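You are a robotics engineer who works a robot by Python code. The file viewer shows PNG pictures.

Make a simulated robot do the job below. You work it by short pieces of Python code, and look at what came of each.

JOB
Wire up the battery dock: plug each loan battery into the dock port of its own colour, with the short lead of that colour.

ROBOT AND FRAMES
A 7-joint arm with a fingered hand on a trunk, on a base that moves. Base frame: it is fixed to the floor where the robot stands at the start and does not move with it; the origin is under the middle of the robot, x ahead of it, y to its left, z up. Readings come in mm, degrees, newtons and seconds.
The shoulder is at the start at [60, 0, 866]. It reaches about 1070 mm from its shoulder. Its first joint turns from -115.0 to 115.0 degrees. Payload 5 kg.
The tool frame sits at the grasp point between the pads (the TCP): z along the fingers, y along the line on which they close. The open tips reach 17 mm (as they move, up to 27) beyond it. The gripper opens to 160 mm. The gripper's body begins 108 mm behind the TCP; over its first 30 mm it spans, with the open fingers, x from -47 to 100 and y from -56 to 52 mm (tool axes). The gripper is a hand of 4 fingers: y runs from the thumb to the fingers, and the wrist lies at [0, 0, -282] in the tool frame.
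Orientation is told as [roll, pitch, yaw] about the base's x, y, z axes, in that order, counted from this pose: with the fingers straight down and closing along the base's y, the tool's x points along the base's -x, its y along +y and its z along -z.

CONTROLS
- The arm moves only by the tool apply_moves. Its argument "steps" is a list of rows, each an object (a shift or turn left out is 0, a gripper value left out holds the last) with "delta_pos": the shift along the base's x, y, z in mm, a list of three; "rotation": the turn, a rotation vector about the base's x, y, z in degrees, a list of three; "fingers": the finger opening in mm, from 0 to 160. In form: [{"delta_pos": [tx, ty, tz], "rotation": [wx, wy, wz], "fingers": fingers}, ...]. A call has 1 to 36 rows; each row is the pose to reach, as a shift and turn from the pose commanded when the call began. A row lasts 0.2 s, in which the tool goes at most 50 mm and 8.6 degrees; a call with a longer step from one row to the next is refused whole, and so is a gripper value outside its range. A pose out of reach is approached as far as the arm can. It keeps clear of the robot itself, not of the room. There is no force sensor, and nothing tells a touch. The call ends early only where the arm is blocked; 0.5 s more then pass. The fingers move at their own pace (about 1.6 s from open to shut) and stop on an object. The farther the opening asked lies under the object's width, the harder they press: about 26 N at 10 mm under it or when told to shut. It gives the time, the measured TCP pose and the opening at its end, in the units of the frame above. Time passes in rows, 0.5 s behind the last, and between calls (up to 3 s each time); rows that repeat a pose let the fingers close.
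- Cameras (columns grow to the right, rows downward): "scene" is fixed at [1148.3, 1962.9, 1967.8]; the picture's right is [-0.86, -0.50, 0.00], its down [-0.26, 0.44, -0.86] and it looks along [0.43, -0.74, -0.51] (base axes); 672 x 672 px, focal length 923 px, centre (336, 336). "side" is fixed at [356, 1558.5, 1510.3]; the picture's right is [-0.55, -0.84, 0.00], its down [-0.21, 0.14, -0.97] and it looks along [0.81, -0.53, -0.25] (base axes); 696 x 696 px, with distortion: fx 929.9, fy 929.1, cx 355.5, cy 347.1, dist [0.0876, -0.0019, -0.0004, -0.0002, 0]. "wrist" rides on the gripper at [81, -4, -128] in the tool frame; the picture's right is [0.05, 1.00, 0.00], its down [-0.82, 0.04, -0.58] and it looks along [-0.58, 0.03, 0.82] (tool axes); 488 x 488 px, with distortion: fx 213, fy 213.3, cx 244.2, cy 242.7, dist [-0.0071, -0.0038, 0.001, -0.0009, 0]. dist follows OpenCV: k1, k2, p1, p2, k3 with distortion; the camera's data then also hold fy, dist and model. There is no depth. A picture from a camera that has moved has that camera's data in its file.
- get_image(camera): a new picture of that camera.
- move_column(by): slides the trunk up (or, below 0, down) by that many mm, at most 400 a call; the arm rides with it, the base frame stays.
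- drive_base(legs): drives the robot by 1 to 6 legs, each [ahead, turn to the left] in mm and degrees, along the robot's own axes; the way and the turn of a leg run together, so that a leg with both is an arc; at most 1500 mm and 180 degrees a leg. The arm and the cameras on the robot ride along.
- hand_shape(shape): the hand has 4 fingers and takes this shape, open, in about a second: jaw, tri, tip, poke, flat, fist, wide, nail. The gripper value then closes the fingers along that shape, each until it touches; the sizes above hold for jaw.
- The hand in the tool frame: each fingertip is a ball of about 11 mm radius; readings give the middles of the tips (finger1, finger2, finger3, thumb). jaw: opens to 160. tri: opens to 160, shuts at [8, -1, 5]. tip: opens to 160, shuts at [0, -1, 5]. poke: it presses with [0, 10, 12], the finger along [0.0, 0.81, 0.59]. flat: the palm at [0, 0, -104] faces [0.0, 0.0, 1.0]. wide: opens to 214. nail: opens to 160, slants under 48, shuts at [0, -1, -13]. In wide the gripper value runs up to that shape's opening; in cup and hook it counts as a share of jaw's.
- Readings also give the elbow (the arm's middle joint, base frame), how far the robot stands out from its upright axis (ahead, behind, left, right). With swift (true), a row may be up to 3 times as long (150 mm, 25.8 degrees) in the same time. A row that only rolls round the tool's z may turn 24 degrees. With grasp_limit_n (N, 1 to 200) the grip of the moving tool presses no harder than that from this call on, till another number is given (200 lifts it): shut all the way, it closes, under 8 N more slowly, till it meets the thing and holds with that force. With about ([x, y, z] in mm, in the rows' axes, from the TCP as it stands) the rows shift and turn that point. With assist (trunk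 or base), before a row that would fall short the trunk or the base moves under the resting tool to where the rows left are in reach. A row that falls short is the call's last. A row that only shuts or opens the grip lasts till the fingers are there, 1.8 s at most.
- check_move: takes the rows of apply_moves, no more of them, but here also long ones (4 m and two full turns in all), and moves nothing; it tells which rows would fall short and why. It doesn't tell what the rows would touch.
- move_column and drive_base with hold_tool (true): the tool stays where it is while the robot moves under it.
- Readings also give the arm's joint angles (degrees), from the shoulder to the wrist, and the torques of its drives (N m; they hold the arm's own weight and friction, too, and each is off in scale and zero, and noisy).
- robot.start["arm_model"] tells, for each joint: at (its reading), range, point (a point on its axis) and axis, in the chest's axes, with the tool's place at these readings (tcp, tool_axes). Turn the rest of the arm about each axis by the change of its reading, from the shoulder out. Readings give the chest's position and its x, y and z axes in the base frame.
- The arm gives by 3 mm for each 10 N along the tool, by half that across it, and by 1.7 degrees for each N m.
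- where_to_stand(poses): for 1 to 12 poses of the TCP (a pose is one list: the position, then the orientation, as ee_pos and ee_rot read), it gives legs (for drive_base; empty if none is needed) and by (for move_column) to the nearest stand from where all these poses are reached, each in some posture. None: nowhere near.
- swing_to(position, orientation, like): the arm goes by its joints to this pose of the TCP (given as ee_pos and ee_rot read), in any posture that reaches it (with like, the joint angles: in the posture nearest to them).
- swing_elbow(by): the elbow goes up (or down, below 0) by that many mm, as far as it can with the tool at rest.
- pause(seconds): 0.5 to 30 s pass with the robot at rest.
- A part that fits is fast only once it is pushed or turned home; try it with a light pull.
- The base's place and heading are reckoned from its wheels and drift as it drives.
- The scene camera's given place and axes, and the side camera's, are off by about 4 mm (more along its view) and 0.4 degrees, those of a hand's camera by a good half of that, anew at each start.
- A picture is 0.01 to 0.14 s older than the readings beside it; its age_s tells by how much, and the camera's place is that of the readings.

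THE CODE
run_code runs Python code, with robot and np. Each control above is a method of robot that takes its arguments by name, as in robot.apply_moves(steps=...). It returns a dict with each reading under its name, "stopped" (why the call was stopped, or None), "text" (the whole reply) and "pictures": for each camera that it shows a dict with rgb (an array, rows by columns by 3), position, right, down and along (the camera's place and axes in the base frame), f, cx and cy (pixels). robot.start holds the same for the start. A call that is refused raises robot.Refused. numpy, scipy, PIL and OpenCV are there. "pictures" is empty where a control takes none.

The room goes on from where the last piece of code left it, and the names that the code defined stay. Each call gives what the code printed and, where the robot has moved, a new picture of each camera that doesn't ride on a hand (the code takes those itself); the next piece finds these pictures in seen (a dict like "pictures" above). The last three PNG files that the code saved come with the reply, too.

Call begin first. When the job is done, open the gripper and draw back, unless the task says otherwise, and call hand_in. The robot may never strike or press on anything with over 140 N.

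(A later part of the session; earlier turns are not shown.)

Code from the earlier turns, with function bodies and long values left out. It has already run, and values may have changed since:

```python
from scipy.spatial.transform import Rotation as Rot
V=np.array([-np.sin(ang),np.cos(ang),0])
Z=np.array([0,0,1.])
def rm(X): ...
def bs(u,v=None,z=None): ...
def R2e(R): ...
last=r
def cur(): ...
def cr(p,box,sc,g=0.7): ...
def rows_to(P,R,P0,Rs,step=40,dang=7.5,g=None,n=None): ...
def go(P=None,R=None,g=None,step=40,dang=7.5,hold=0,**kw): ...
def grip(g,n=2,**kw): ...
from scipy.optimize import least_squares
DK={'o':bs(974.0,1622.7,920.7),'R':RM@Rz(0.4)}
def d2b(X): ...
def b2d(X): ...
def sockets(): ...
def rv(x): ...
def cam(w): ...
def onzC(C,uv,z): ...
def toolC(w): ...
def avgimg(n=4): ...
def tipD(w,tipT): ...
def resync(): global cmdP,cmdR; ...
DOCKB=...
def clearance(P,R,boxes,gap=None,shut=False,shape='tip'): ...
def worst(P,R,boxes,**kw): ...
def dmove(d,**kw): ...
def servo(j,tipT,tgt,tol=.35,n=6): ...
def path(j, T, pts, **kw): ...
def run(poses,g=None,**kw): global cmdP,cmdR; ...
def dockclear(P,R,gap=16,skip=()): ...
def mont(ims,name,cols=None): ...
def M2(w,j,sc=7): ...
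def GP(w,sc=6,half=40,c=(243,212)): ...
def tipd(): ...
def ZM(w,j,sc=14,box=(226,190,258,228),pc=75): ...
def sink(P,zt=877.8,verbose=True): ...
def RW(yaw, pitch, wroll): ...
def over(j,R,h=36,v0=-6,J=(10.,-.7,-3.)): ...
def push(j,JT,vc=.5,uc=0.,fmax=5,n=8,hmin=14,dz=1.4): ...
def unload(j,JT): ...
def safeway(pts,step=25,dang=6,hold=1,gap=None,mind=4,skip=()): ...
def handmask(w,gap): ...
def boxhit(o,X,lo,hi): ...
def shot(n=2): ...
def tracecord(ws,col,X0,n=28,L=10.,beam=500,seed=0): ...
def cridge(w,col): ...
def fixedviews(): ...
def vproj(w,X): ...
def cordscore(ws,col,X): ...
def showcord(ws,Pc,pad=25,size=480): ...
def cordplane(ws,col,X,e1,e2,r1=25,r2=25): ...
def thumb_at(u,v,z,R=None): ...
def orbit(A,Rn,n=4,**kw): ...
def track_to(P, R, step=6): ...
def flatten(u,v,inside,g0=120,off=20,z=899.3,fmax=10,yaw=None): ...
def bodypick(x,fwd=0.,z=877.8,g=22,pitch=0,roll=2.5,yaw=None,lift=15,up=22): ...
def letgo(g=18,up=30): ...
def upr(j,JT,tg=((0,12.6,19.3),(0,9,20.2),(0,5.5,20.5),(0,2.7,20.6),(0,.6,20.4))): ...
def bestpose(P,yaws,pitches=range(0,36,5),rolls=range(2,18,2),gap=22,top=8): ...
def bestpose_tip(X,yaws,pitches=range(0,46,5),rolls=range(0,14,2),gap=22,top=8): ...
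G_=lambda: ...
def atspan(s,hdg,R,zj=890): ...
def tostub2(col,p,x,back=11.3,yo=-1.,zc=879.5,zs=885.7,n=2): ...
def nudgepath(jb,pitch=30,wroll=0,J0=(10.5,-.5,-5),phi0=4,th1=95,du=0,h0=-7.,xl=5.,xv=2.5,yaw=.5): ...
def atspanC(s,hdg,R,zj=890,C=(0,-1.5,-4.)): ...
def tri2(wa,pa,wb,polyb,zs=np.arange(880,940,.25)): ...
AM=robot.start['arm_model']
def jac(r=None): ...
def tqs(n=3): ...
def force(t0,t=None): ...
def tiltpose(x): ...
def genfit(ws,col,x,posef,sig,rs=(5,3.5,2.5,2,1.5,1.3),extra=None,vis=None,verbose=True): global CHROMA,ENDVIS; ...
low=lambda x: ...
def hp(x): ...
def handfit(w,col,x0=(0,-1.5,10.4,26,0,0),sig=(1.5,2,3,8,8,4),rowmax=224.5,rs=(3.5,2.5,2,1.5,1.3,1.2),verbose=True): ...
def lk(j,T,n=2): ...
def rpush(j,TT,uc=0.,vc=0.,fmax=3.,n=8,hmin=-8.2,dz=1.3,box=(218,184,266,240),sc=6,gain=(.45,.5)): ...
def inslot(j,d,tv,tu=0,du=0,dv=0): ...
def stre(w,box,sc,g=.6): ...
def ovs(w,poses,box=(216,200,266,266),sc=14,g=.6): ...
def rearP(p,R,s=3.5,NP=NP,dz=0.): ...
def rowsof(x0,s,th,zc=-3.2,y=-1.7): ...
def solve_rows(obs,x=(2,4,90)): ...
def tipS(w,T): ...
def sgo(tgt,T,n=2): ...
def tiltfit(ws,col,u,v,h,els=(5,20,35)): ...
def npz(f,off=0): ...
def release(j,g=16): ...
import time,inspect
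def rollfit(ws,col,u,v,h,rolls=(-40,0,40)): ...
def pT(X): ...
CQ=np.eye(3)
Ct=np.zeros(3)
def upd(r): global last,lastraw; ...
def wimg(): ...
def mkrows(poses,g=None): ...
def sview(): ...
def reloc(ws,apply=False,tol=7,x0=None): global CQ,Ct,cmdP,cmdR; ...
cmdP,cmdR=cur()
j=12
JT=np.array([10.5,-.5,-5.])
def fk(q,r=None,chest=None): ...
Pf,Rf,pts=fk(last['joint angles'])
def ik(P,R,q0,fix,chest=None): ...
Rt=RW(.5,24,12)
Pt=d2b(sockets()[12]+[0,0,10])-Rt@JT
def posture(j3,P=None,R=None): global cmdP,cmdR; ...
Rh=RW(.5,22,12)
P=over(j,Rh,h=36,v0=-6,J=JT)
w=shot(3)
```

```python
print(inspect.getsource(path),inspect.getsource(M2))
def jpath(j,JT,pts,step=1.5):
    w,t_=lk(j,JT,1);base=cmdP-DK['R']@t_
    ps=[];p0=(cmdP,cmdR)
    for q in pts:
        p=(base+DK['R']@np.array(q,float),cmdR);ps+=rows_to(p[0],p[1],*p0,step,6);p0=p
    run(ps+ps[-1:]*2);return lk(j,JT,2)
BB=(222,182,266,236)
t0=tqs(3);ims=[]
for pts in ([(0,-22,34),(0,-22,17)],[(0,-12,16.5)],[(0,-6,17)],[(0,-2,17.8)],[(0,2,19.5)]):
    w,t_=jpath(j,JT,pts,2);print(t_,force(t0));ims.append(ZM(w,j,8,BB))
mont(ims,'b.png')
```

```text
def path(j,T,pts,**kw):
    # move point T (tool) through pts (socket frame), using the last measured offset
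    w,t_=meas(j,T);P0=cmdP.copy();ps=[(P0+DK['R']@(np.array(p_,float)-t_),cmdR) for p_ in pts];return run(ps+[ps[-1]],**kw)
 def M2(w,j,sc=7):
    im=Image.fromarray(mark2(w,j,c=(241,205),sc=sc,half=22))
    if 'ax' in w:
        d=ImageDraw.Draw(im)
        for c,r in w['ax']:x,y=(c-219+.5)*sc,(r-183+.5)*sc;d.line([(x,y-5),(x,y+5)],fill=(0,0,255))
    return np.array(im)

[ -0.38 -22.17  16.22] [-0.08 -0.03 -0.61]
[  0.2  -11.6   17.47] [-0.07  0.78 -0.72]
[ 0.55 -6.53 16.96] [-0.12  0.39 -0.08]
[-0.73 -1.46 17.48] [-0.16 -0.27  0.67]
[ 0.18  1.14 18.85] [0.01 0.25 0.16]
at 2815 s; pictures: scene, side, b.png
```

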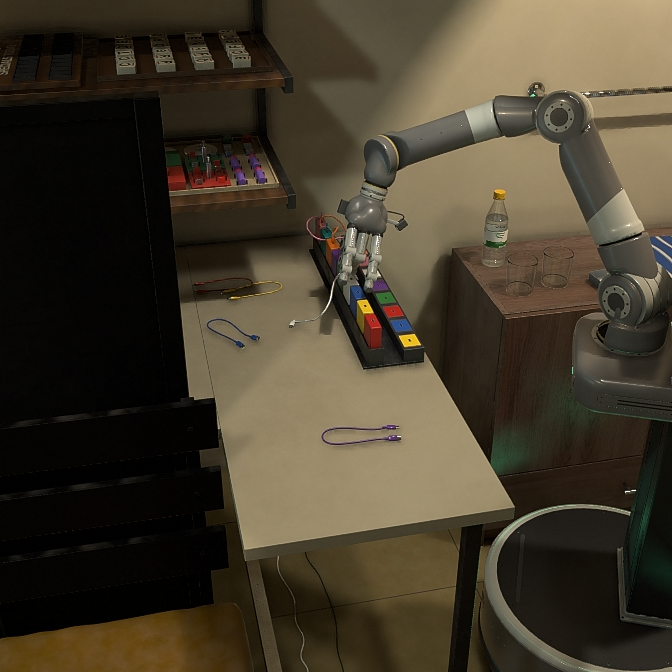

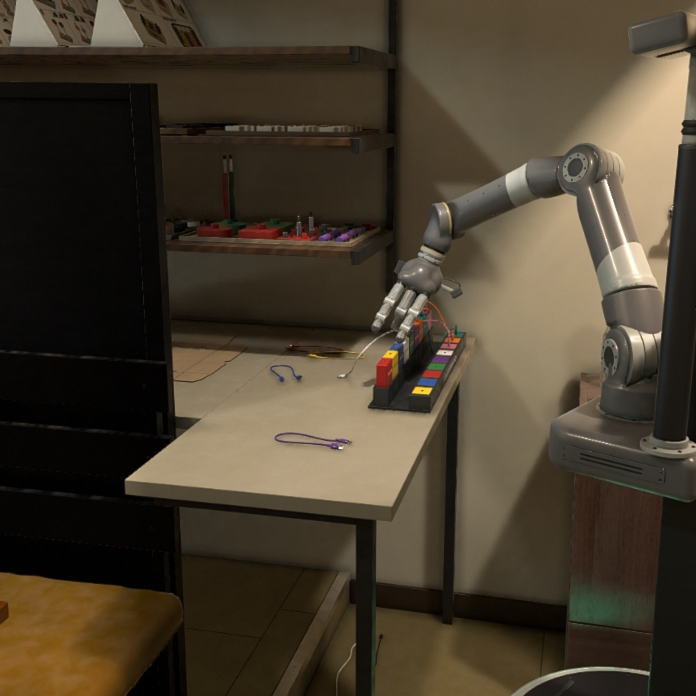

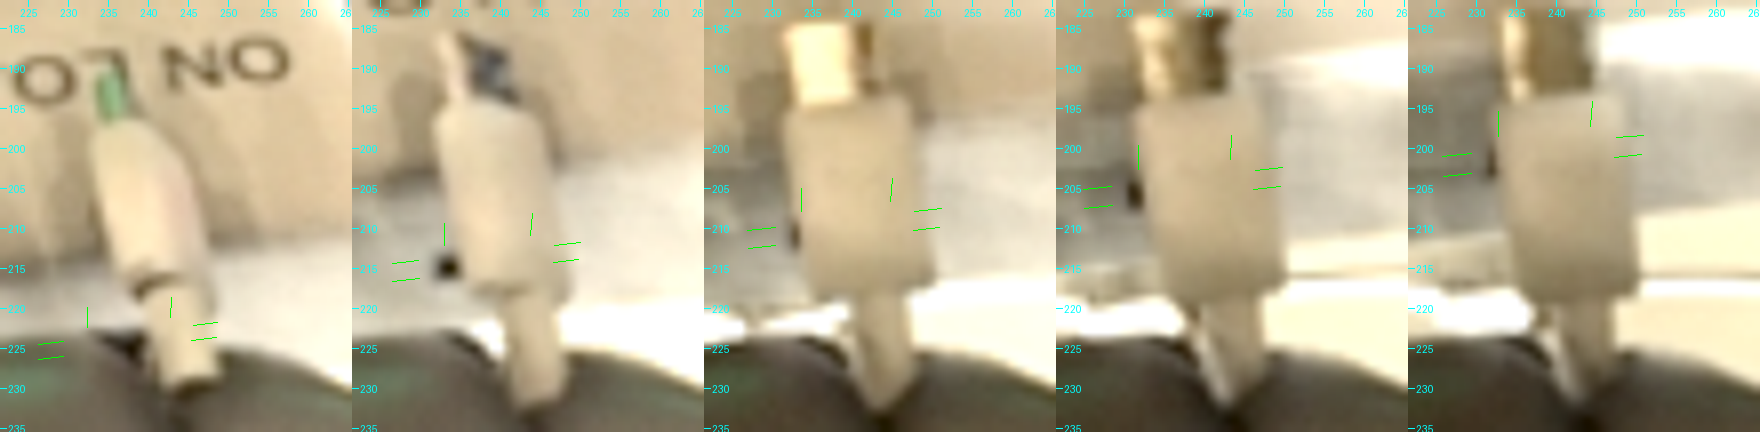

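```python
BB=(222,176,262,236);ims=[]
for pts in ([(0.3,4.5,20.3)],[(0.3,7.5,20.5)],[(0.3,9.5,20.5)]):
    w,t_=jpath(j,JT,pts,1.5);print(t_,force(t0));ims.append(ZM(w,j,12,BB,pc=90))
mont(ims,'b.png')
```

```text
[ 0.95  4.62 20.85] [0.03 0.64 0.08]
[-0.38  8.22 20.37] [-0.01  0.41  0.36]
[ 0.18  9.9  20.43] [ 0.02  0.47 -0.04]
at 2818 s; pictures: scene, side, b.png
```

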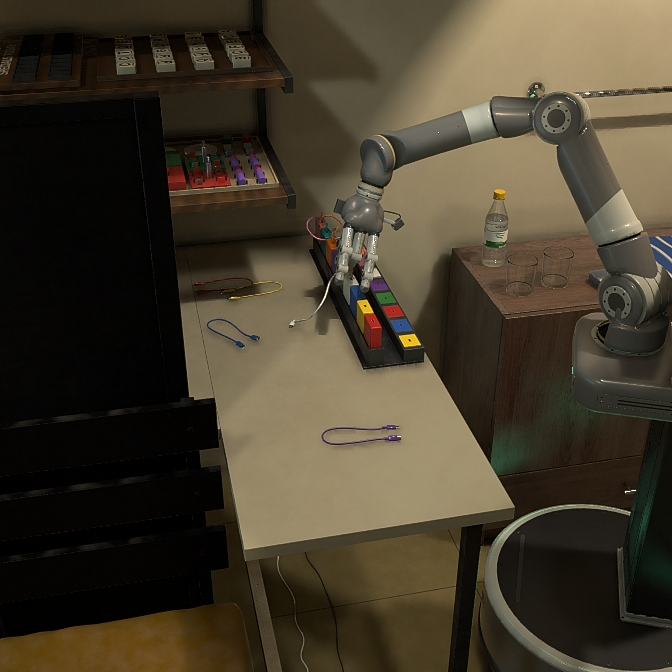

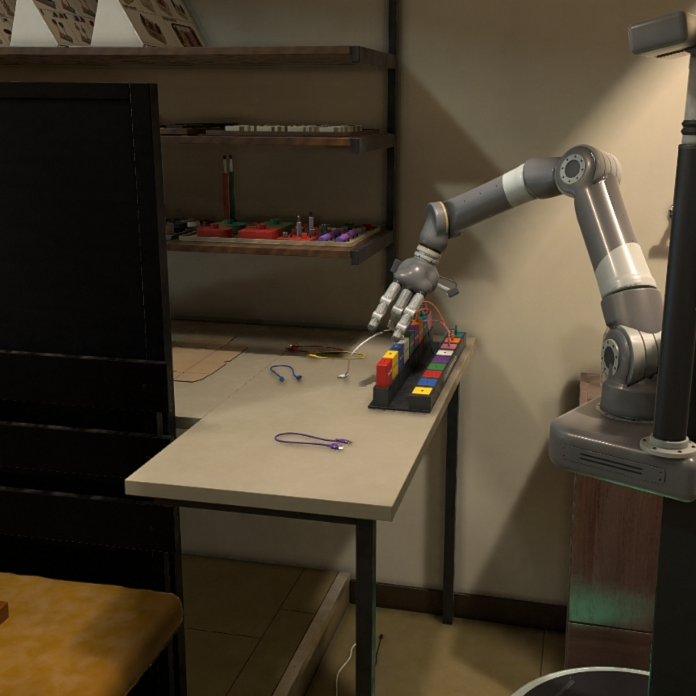

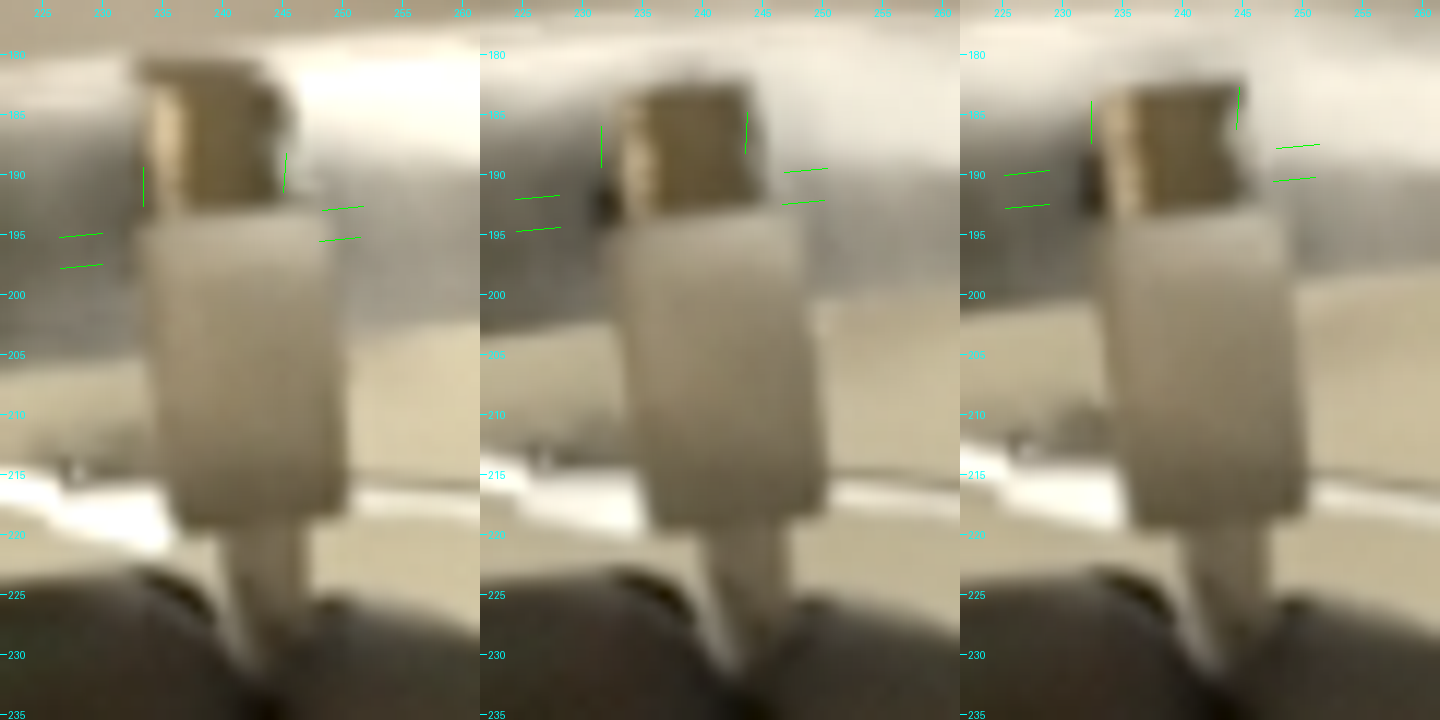

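```python
def tipJ(w,j,tp,jp,L=23.1):
    C=cam(w);zt=d2b(sockets()[j])[2];T=onzC(C,tp,zt+.8)
    zs=np.arange(0,35,.1);X=np.array([onzC(C,jp,zt+z) for z in zs]);d=np.linalg.norm(X-T,axis=1);P,R=toolC(w)
    print('tip',b2d(T)-sockets()[j],'min d',d.min().round(1))
    for i in np.where(np.diff(np.sign(d-L)))[0]: print(' J',b2d(X[i])-sockets()[j],'tool',R.T@(X[i]-P))
tipJ(w,j,(239,183),(243,219.5))
ims=[]
for pts in ([(0.3,9.5,22.5)],[(0.3,9.5,24)]):
    w,t_=jpath(j,JT,pts,1.5);print(t_,force(t0));ims.append(ZM(w,j,12,BB,pc=90))
mont(ims,'b.png')
```

```text
tip [-0.05 -7.    0.8 ] min d 23.8
[ 0.19  8.8  22.79] [-0.1  -0.8   0.92]
[ 0.44 10.06 23.74] [ 0.02  0.03 -0.05]
at 2820 s; pictures: scene, side, b.png
```

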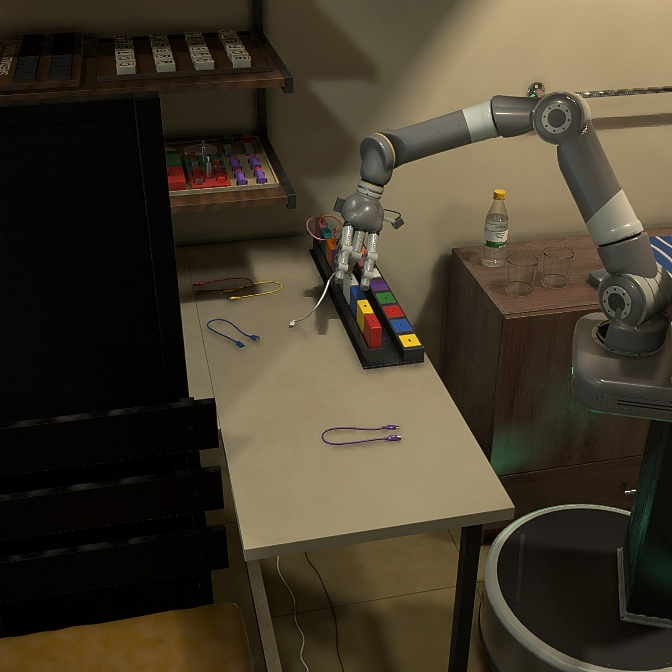

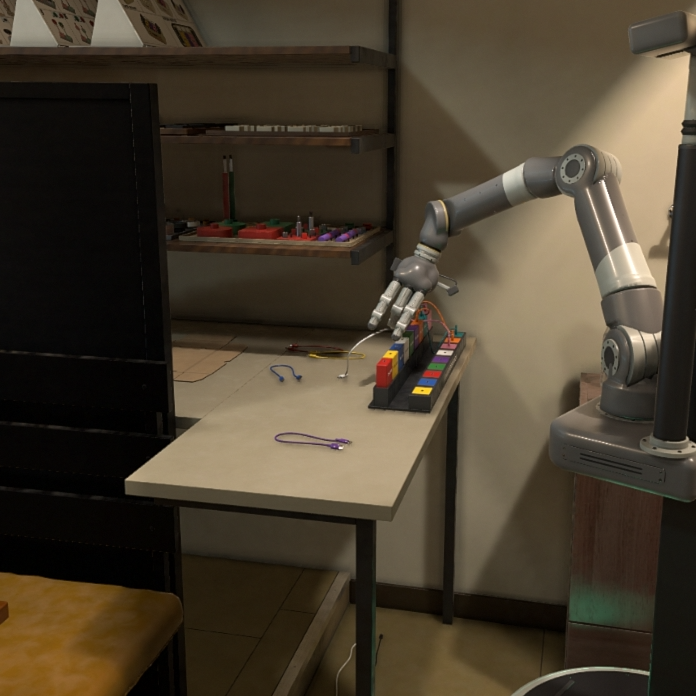

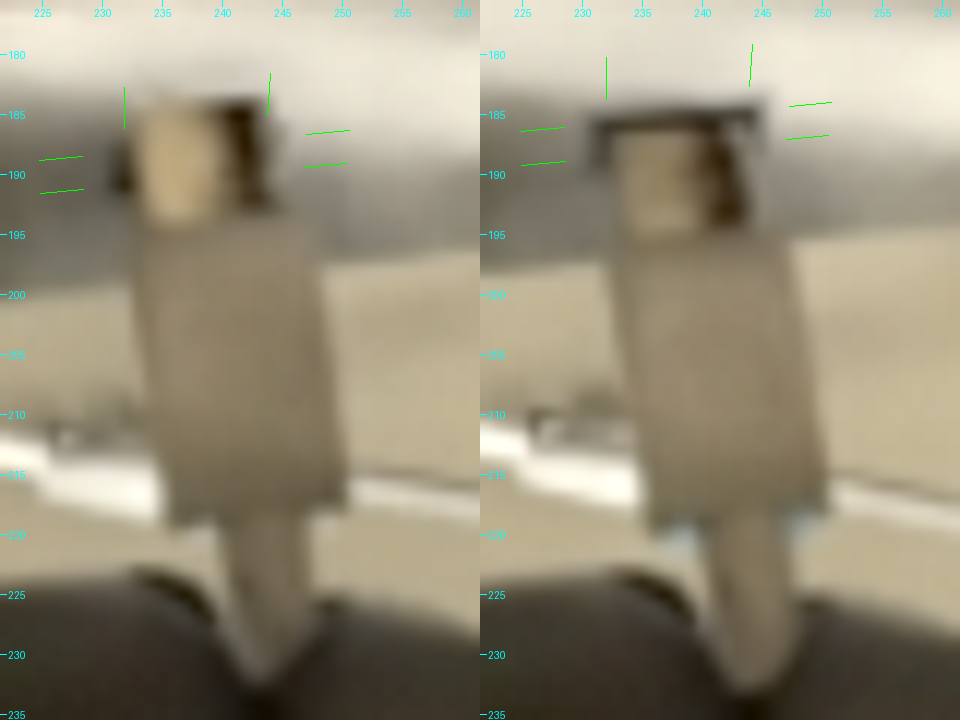

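```python
JT=np.array([12.7,-.3,-4.]);print(pT(JT),tipD(w,JT)-sockets()[j])
ims=[]
for pts in ([(0.2,8.4,21.0)],[(0.1,6,21.0)],[(0,3.2,21.1)],[(0,.6,21.0)]):
    w,t_=jpath(j,JT,pts,1.2);F=force(t0);print(t_,F);ims.append(ZM(w,j,11,BB,pc=90))
    if np.linalg.norm(F)>4:break
mont(ims,'b.png')
```

```text
[243.61 219.07] [-0.13  8.39 22.07]
[-0.14  8.48 21.13] [ 0.18 -0.25 -0.1 ]
[ 0.55  6.23 21.25] [-0.   -0.24 -0.34]
[-0.19  2.68 21.32] [-0.02 -0.01 -0.77]
[ 0.22 -0.   20.9 ] [ 0.1  -0.18 -0.79]
at 2824 s; pictures: scene, side, b.png
```

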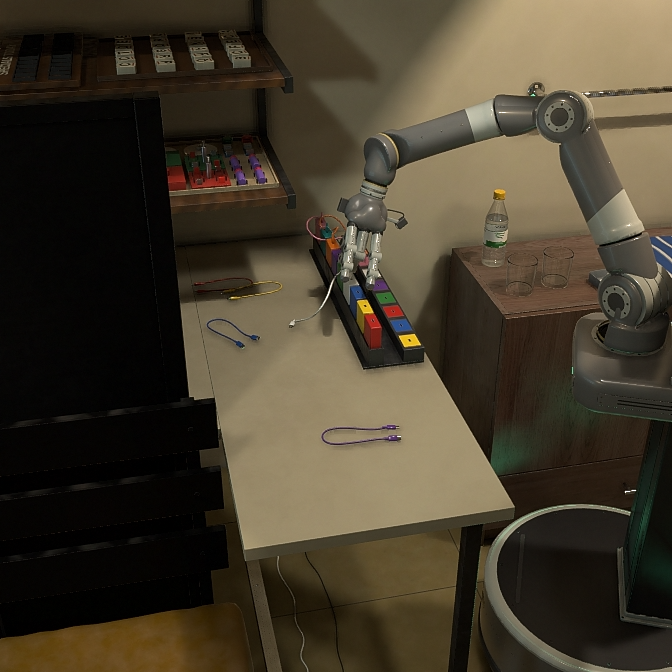

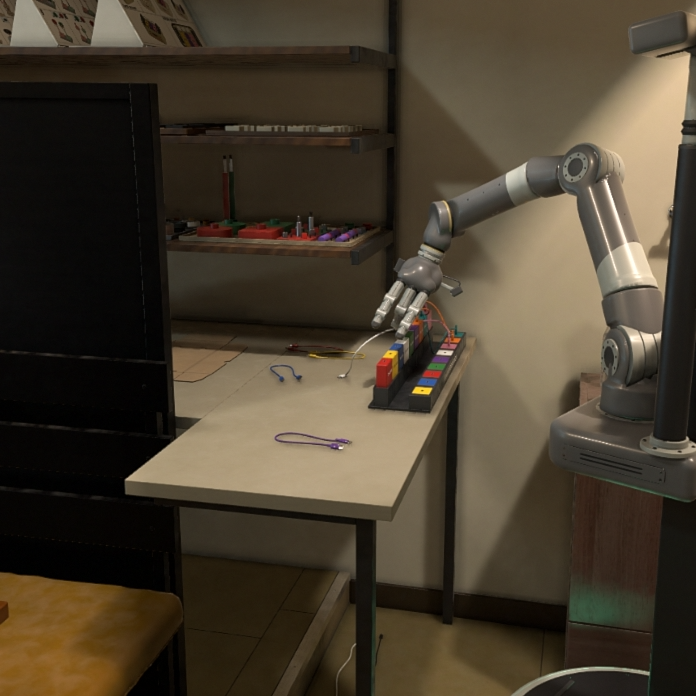

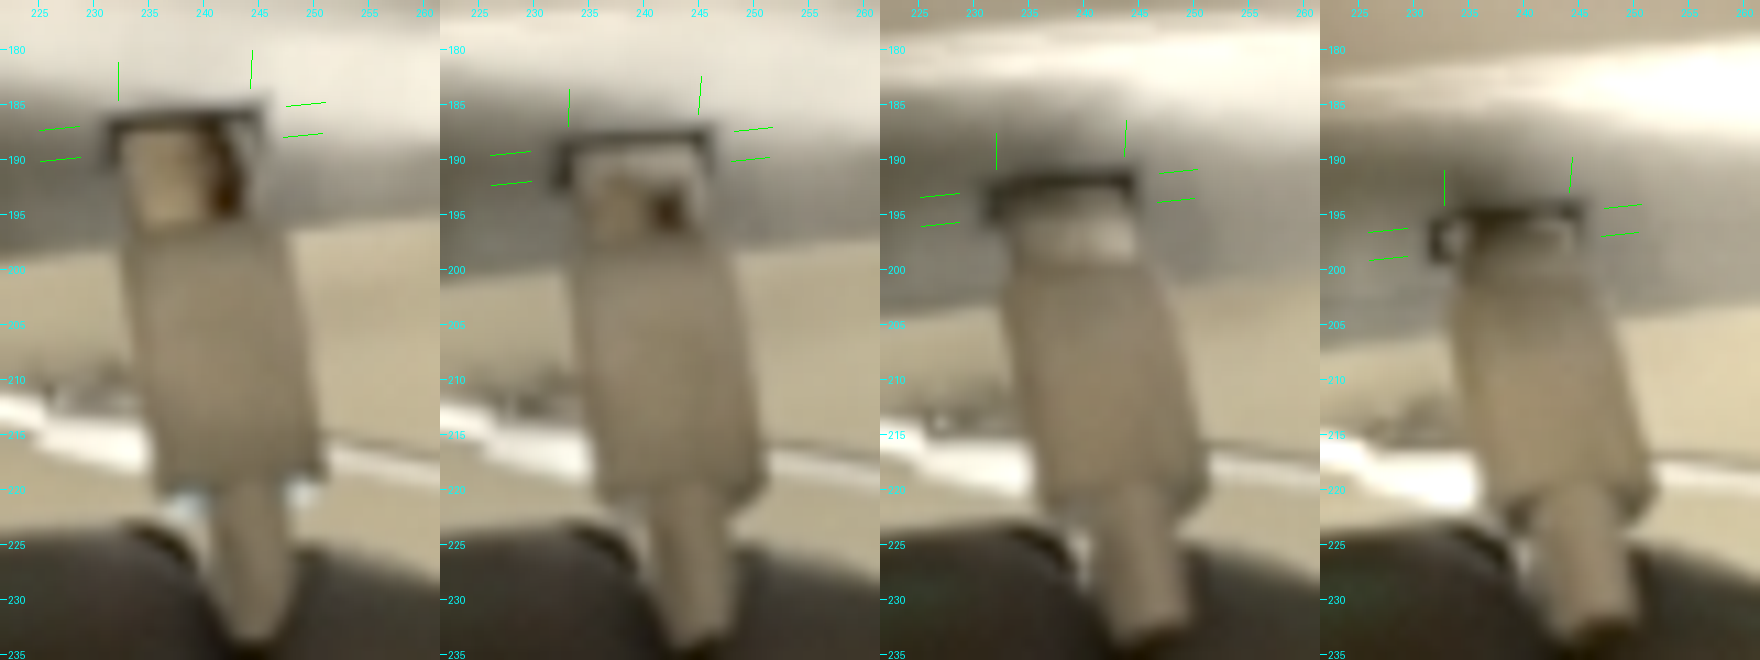

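```python
BB=(224,184,268,242)
im0=ovs(w,[inslot(j,1.7,0,0)],box=BB,sc=11,g=.9)
ims=rpush(j,JT,.8,.3,fmax=4,n=6,hmin=13,box=BB,sc=6)
w,t_=lk(j,JT,4);print(t_,force(t0))
mont([im0,ovs(w,[inslot(j,2,0,0)],box=BB,sc=11,g=.9),ZM(w,j,11,BB,pc=90)],'b.png')
```

```text
[ 1.36 -0.24 20.1 ] [-0.15 -0.4  -1.  ] 18.9
[ 0.77  0.42 18.69] [ 0.3   0.69 -2.34] 18.9
[ 0.7   0.31 17.63] [ 0.3   0.09 -2.55] 18.9
[ 0.74  0.31 17.56] [ 0.2   0.11 -2.56] 18.9
[ 0.59  0.48 16.67] [ 0.08 -0.88 -3.47] 18.9
[ 0.79 -0.05 15.4 ] [ 0.46 -1.04 -5.24] 18.9
[ 0.79 -0.05 15.41] [ 0.46 -1.04 -5.24]
at 2828 s; pictures: scene, side, b.png
```

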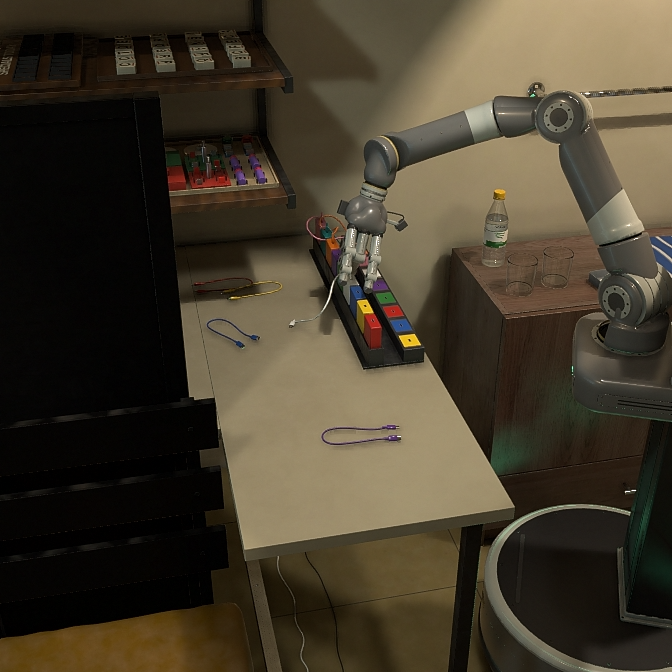

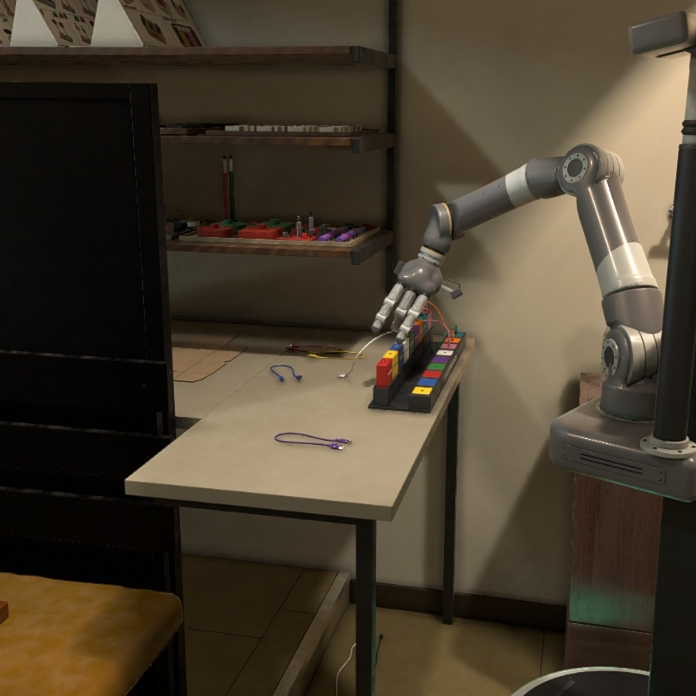

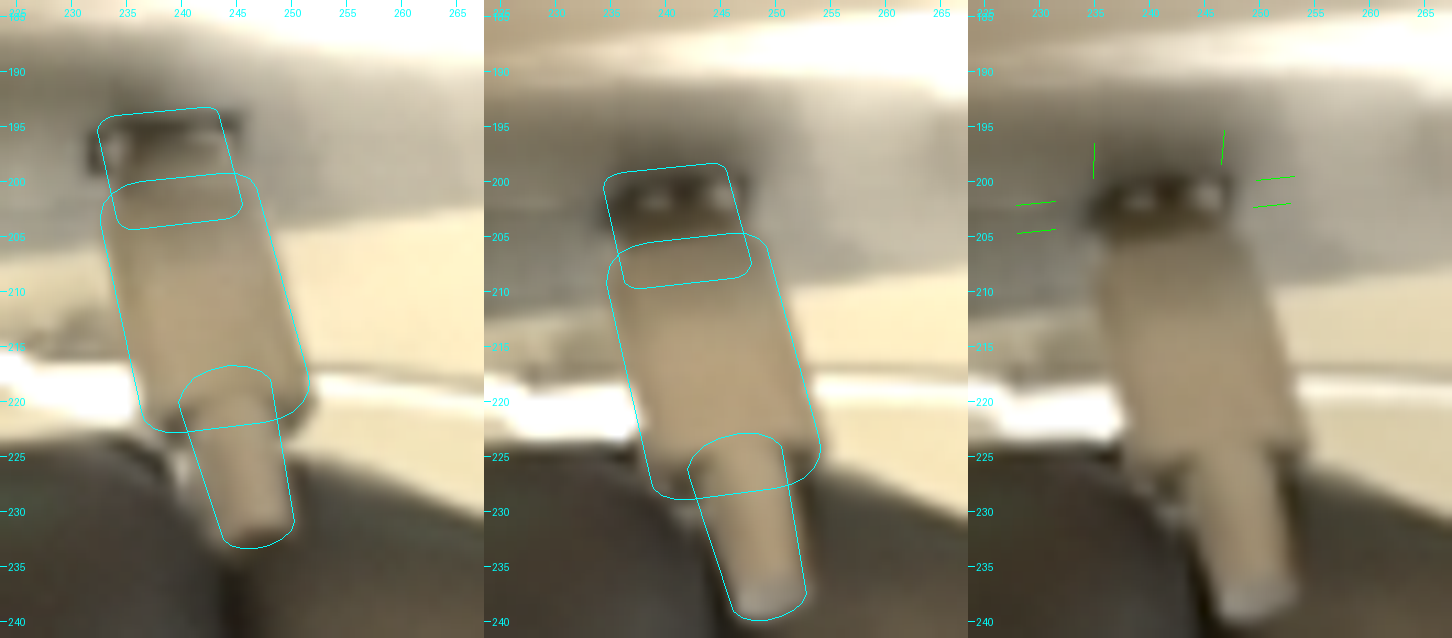

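```python
BB=(224,188,268,246)
ims=rpush(j,JT,.8,.5,fmax=11,n=10,hmin=7.5,box=BB,sc=6)
w,t_=lk(j,JT,4);print(t_,force(t0))
mont(ims,'a.png')
mont([ovs(w,[inslot(j,7.7,0,0)],box=BB,sc=11,g=.9),ZM(w,j,11,BB,pc=90)],'b.png')
```

```text
[ 0.63  0.16 15.2 ] [ 0.54 -1.22 -5.61] 18.9
[ 1.05  0.22 14.25] [ 0.64 -0.57 -6.96] 18.9
[ 0.24  0.91 13.1 ] [ 0.78 -1.12 -7.77] 18.9
[ 0.18  1.12 12.65] [ 1.33 -1.47 -8.31] 18.9
[ 0.56  0.84 10.07] [ 1.15 -0.34 -8.11] 18.9
[ 1.21 -0.33 10.13] [ 0.99 -1.61 -7.84] 18.9
[1.28 0.81 9.15] [ 1.09 -0.83 -7.77] 18.9
[0.67 0.67 8.26] [ 1.21 -1.89 -9.68] 19.7
[0.63 0.79 7.54] [  1.17  -1.33 -11.05] 19.7
[0.63 0.78 7.54] [  1.17  -1.33 -11.05]
at 2833 s; pictures: scene, side, a.png, b.png
```

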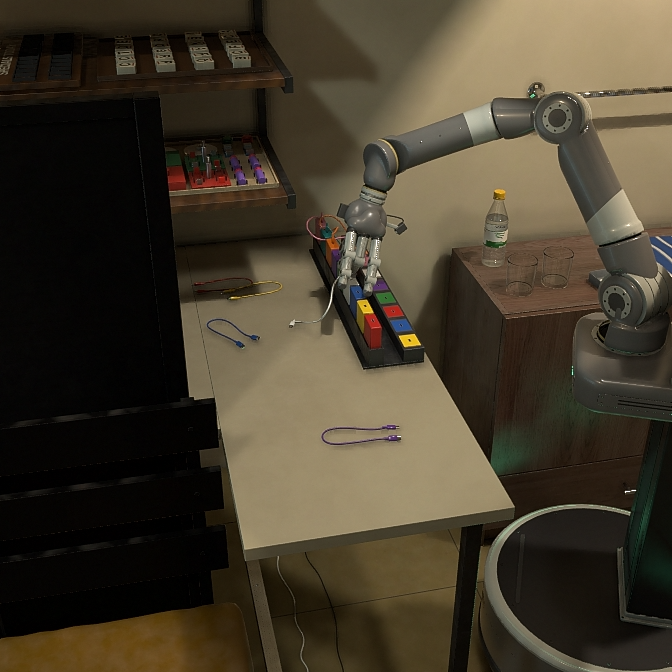

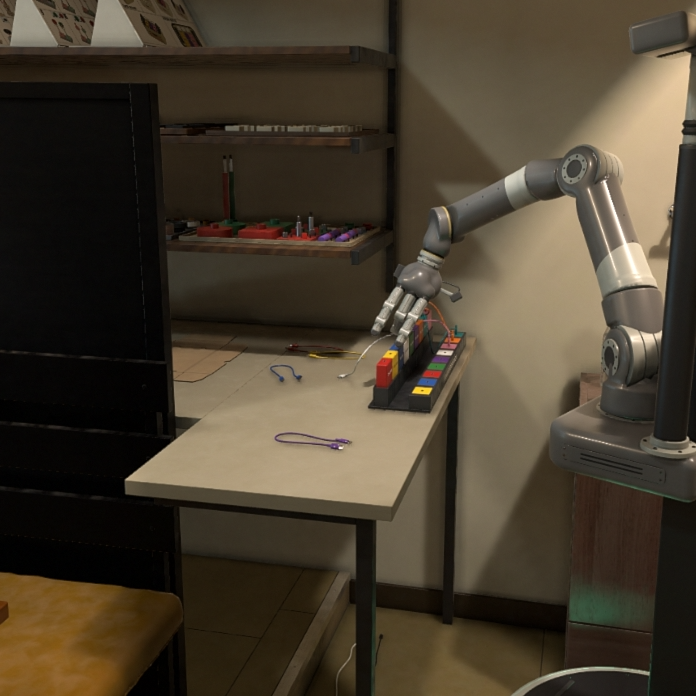

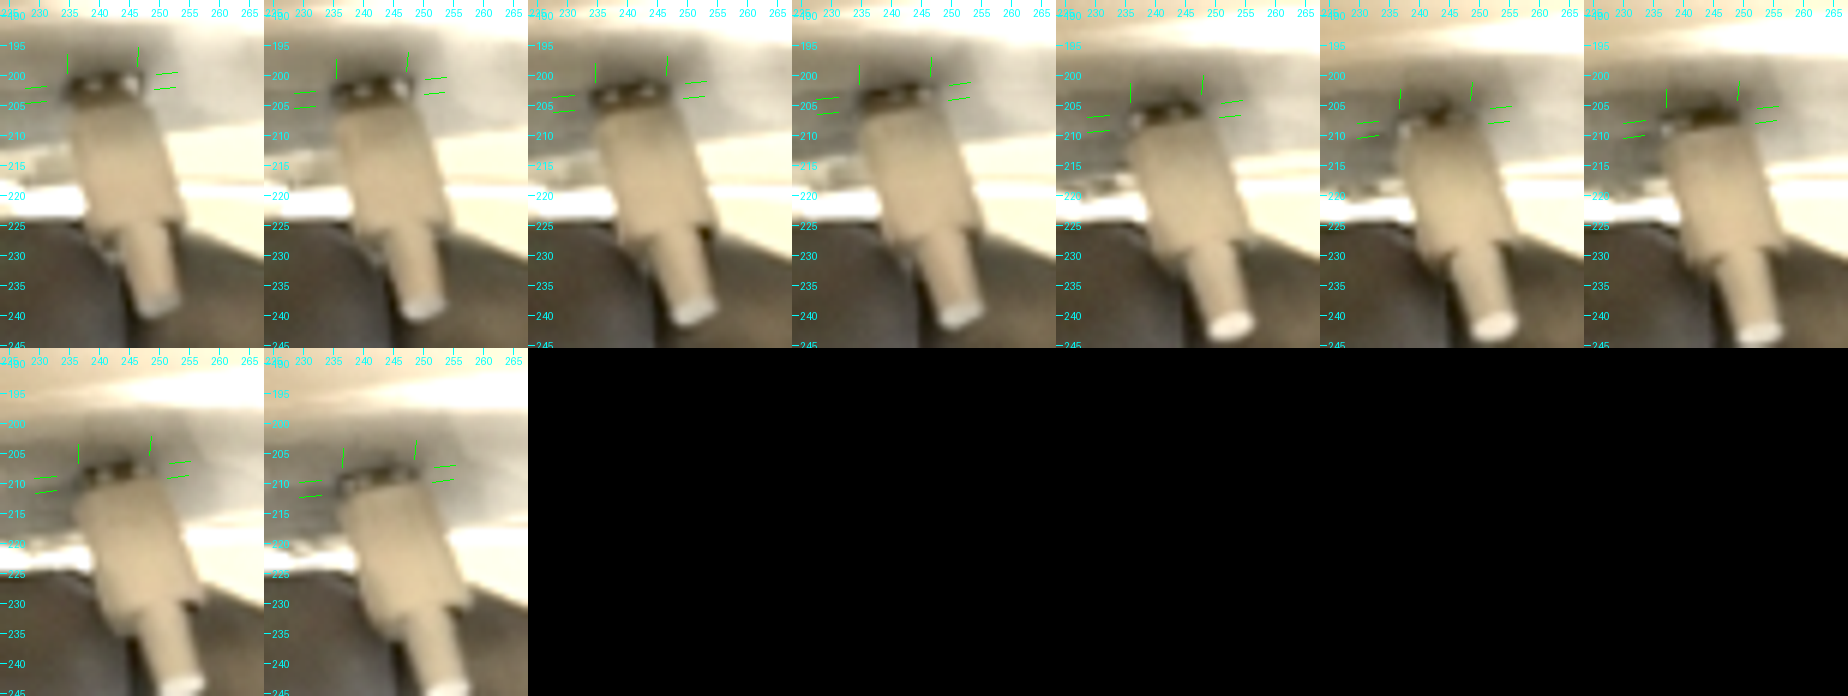

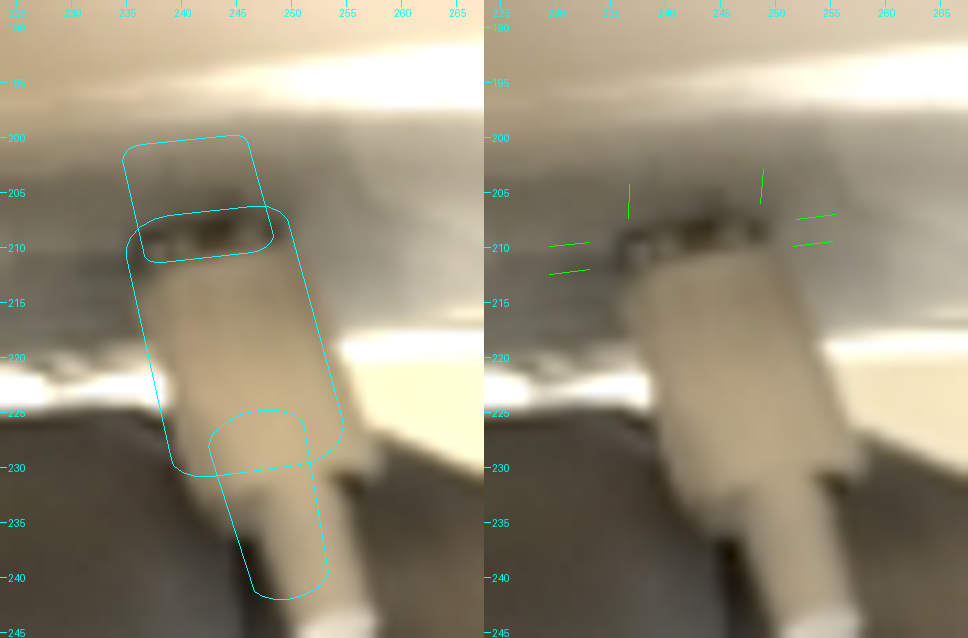

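```python
BB=(228,196,268,252)
def slotfit(w,j,col,d=4,rowmax=400):
    return genfit([w],col,[d,0,0,0,0],lambda x:inslot(j,x[0],x[1],x[2],x[3],x[4]),[4,5,5,.3,.3],rs=(3,2.5,2,1.5,1.3))
ps_,x_,sc=slotfit(w,j,'white')
print(dockclear(*toolC(w),2)[1],clearance(*toolC(w),DOCKB,gap=2,shut=True,shape='nail'))
mont([ovs(w,[inslot(j,4,0,0)],box=BB,sc=11,g=.9),ovs(w,[ps_],box=BB,sc=11,g=.9),cr(w,(150,150,340,330),3.4)],'b.png')
```

```text
fit [  0.96 -13.05   0.14  -0.    -0.3 ] 53.7
('bats', 0.3, [0, -33, -13]) {'bats': (0.3, [0, -33, -13]), 'bar': (75.1, [30, 100, 4]), 'desk': (98.3, [0, -33, -13]), 'desk2': (323.2, [-30, 100, 4]), 'holder': (59.3, [0, -33, -13])}
at 2833 s; pictures: b.png
```

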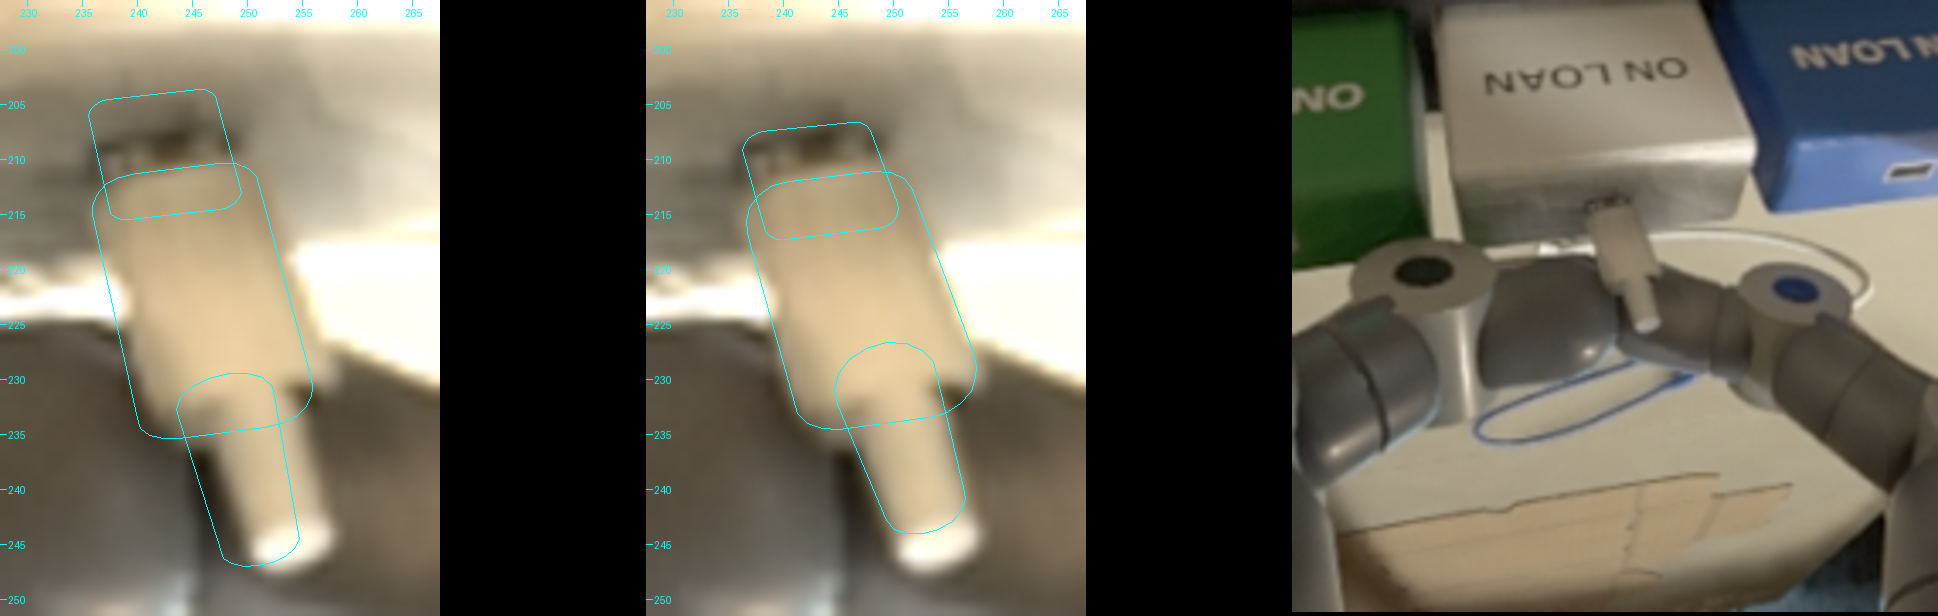

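```python
Pm,Rm=toolC(w);Jr=Rm.T@(d2b(sockets()[j]+[-1,0,19.3])-Pm);print(Jr)
Jf=d2b(sockets()[j]+[0,0,15.])
for pitch in (10,16,22,28,34,40,46):
    out=[]
    for wr in (4,7,10,13,16):
        R=RW(.5,pitch,wr);k,d,s_=worst(Jf-R@Jr,R,{'bats':DOCKB['bats']},gap=2,shut=True,shape='nail');out.append((d,s_[1]))
    print(pitch,out)
```

```text
[  9.27   3.72 -14.66]
10 [(-5.1, 100), (-3.5, 100), (-4.7, -33), (-6.6, -33), (-8.4, -33)]
16 [(-7.5, 100), (-6.4, 100), (-3.7, -33), (-5.6, -33), (-7.5, -33)]
22 [(-10.0, 100), (-9.2, 100), (-4.2, 100), (-4.7, -33), (-6.6, -33)]
28 [(-12.7, 100), (-10.6, 100), (-5.4, 100), (-3.7, -33), (-5.6, -33)]
34 [(-15.5, 100), (-11.4, 100), (-6.3, 100), (-2.8, -33), (-4.8, -33)]
40 [(-17.1, 100), (-12.0, 100), (-6.8, 100), (-2.0, -33), (-3.9, -33)]
46 [(-17.4, 100), (-12.2, 100), (-7.0, 100), (-1.8, 100), (-3.1, -33)]
at 2833 s; pictures: none, as the robot has not moved
```

```python
for k in range(10):
    dmove([0,0,1.8]);F=force(t0)
    if F[2]>-1.2:break
w,t_=lk(j,JT,2);print(t_,F,tipd());im0=ovs(w,[inslot(j,4,0,0)],box=(224,184,268,242),sc=10,g=.9)
grip(14,4,grasp_limit_n=200);resync()
go(cmdP+Z*14-V*4,step=4,hold=1)
Rp=RW(.5,12,3);NC=np.array([0,-1.2,-3.2])
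go(d2b(sockets()[j]+[0,0,34])-Rp@NC,Rp,step=5,dang=3,hold=2)
w,t_=lk(j,NC,4);print(t_)
mont([im0,ovs(w,[inslot(j,4,0,0)],box=(220,190,270,248),sc=10,g=.9),cr(w,(150,130,340,310),3.2)],'b.png')
```

```text
[ 1.03  1.15 11.91] [ 0.26  0.6  -0.77] 19.9
[ 0.34 -1.12 34.67]
at 2841 s; pictures: scene, side, b.png
```

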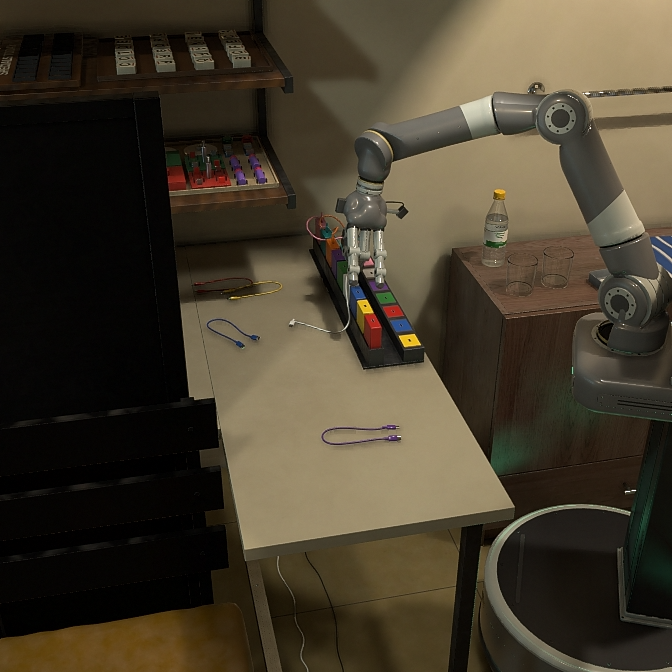

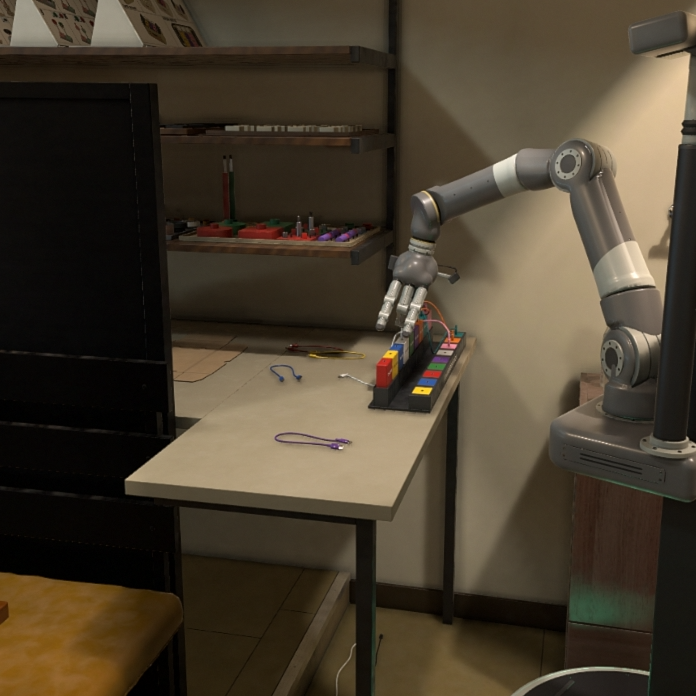

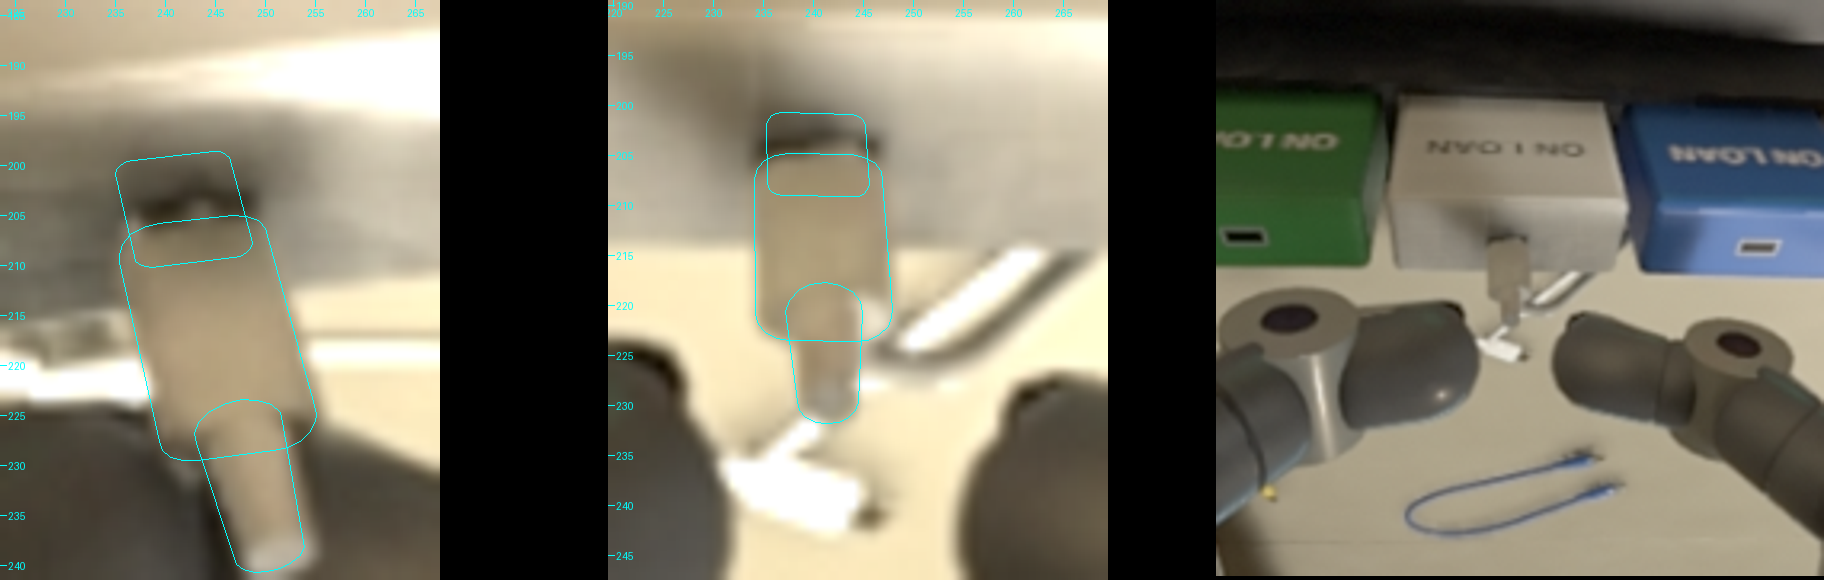

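```python
grip(6,4);print(tipd(),last['fingertips'])
servo(j,NC,(0,0,24),tol=.3);t0=tqs(3)
BB=(222,196,266,250)
ims=rpush(j,NC,0,0,fmax=11.5,n=12,hmin=13,box=BB,sc=6)
mont(ims,'a.png',6)
```

```text
29.1 [[30.1, 121.1, -12.3], [-0.5, 12.8, -11.5], [-30.0, 124.0, -14.0], [-0.2, -16.3, -14.1]]
[-0.34 -0.77 23.02] [-0.05  0.11  0.29] 29.1
[ 0.08  0.41 21.95] [0.07 0.02 0.32] 29.1
[ 0.34  0.23 21.44] [-0.36 -0.52 -1.57] 27.5
[ 0.03  0.12 21.23] [-1.41 -0.05 -3.  ] 28.200000000000003
[ 0.76 -0.46 21.39] [-1.18  0.68 -5.11] 27.9
[ 0.37 -0.78 21.4 ] [-2.26  1.43 -6.84] 29.6
[ 0.45 -0.49 21.06] [-3.44  1.6  -7.8 ] 27.6
[ 0.21  0.33 19.95] [-2.95  1.76 -9.76] 29.7
[ 0.49 -0.27 18.32] [-2.57  1.42 -8.89] 29.7
[ 0.64 -0.09 17.99] [ -3.28   1.99 -10.82] 27.700000000000003
[-0.66 -0.48 16.93] [ -2.08   1.47 -11.2 ] 27.5
STOP None err [ 0.88 -0.88  8.31] 0.5570723212434439 [31.8, 28.3, 26.1, 88.0, -21.8, 67.5, -141.7]
[-0.54 -0.22 16.32] [ -1.37   1.94 -12.11] 27.5
at 2856 s; pictures: scene, side, a.png
```

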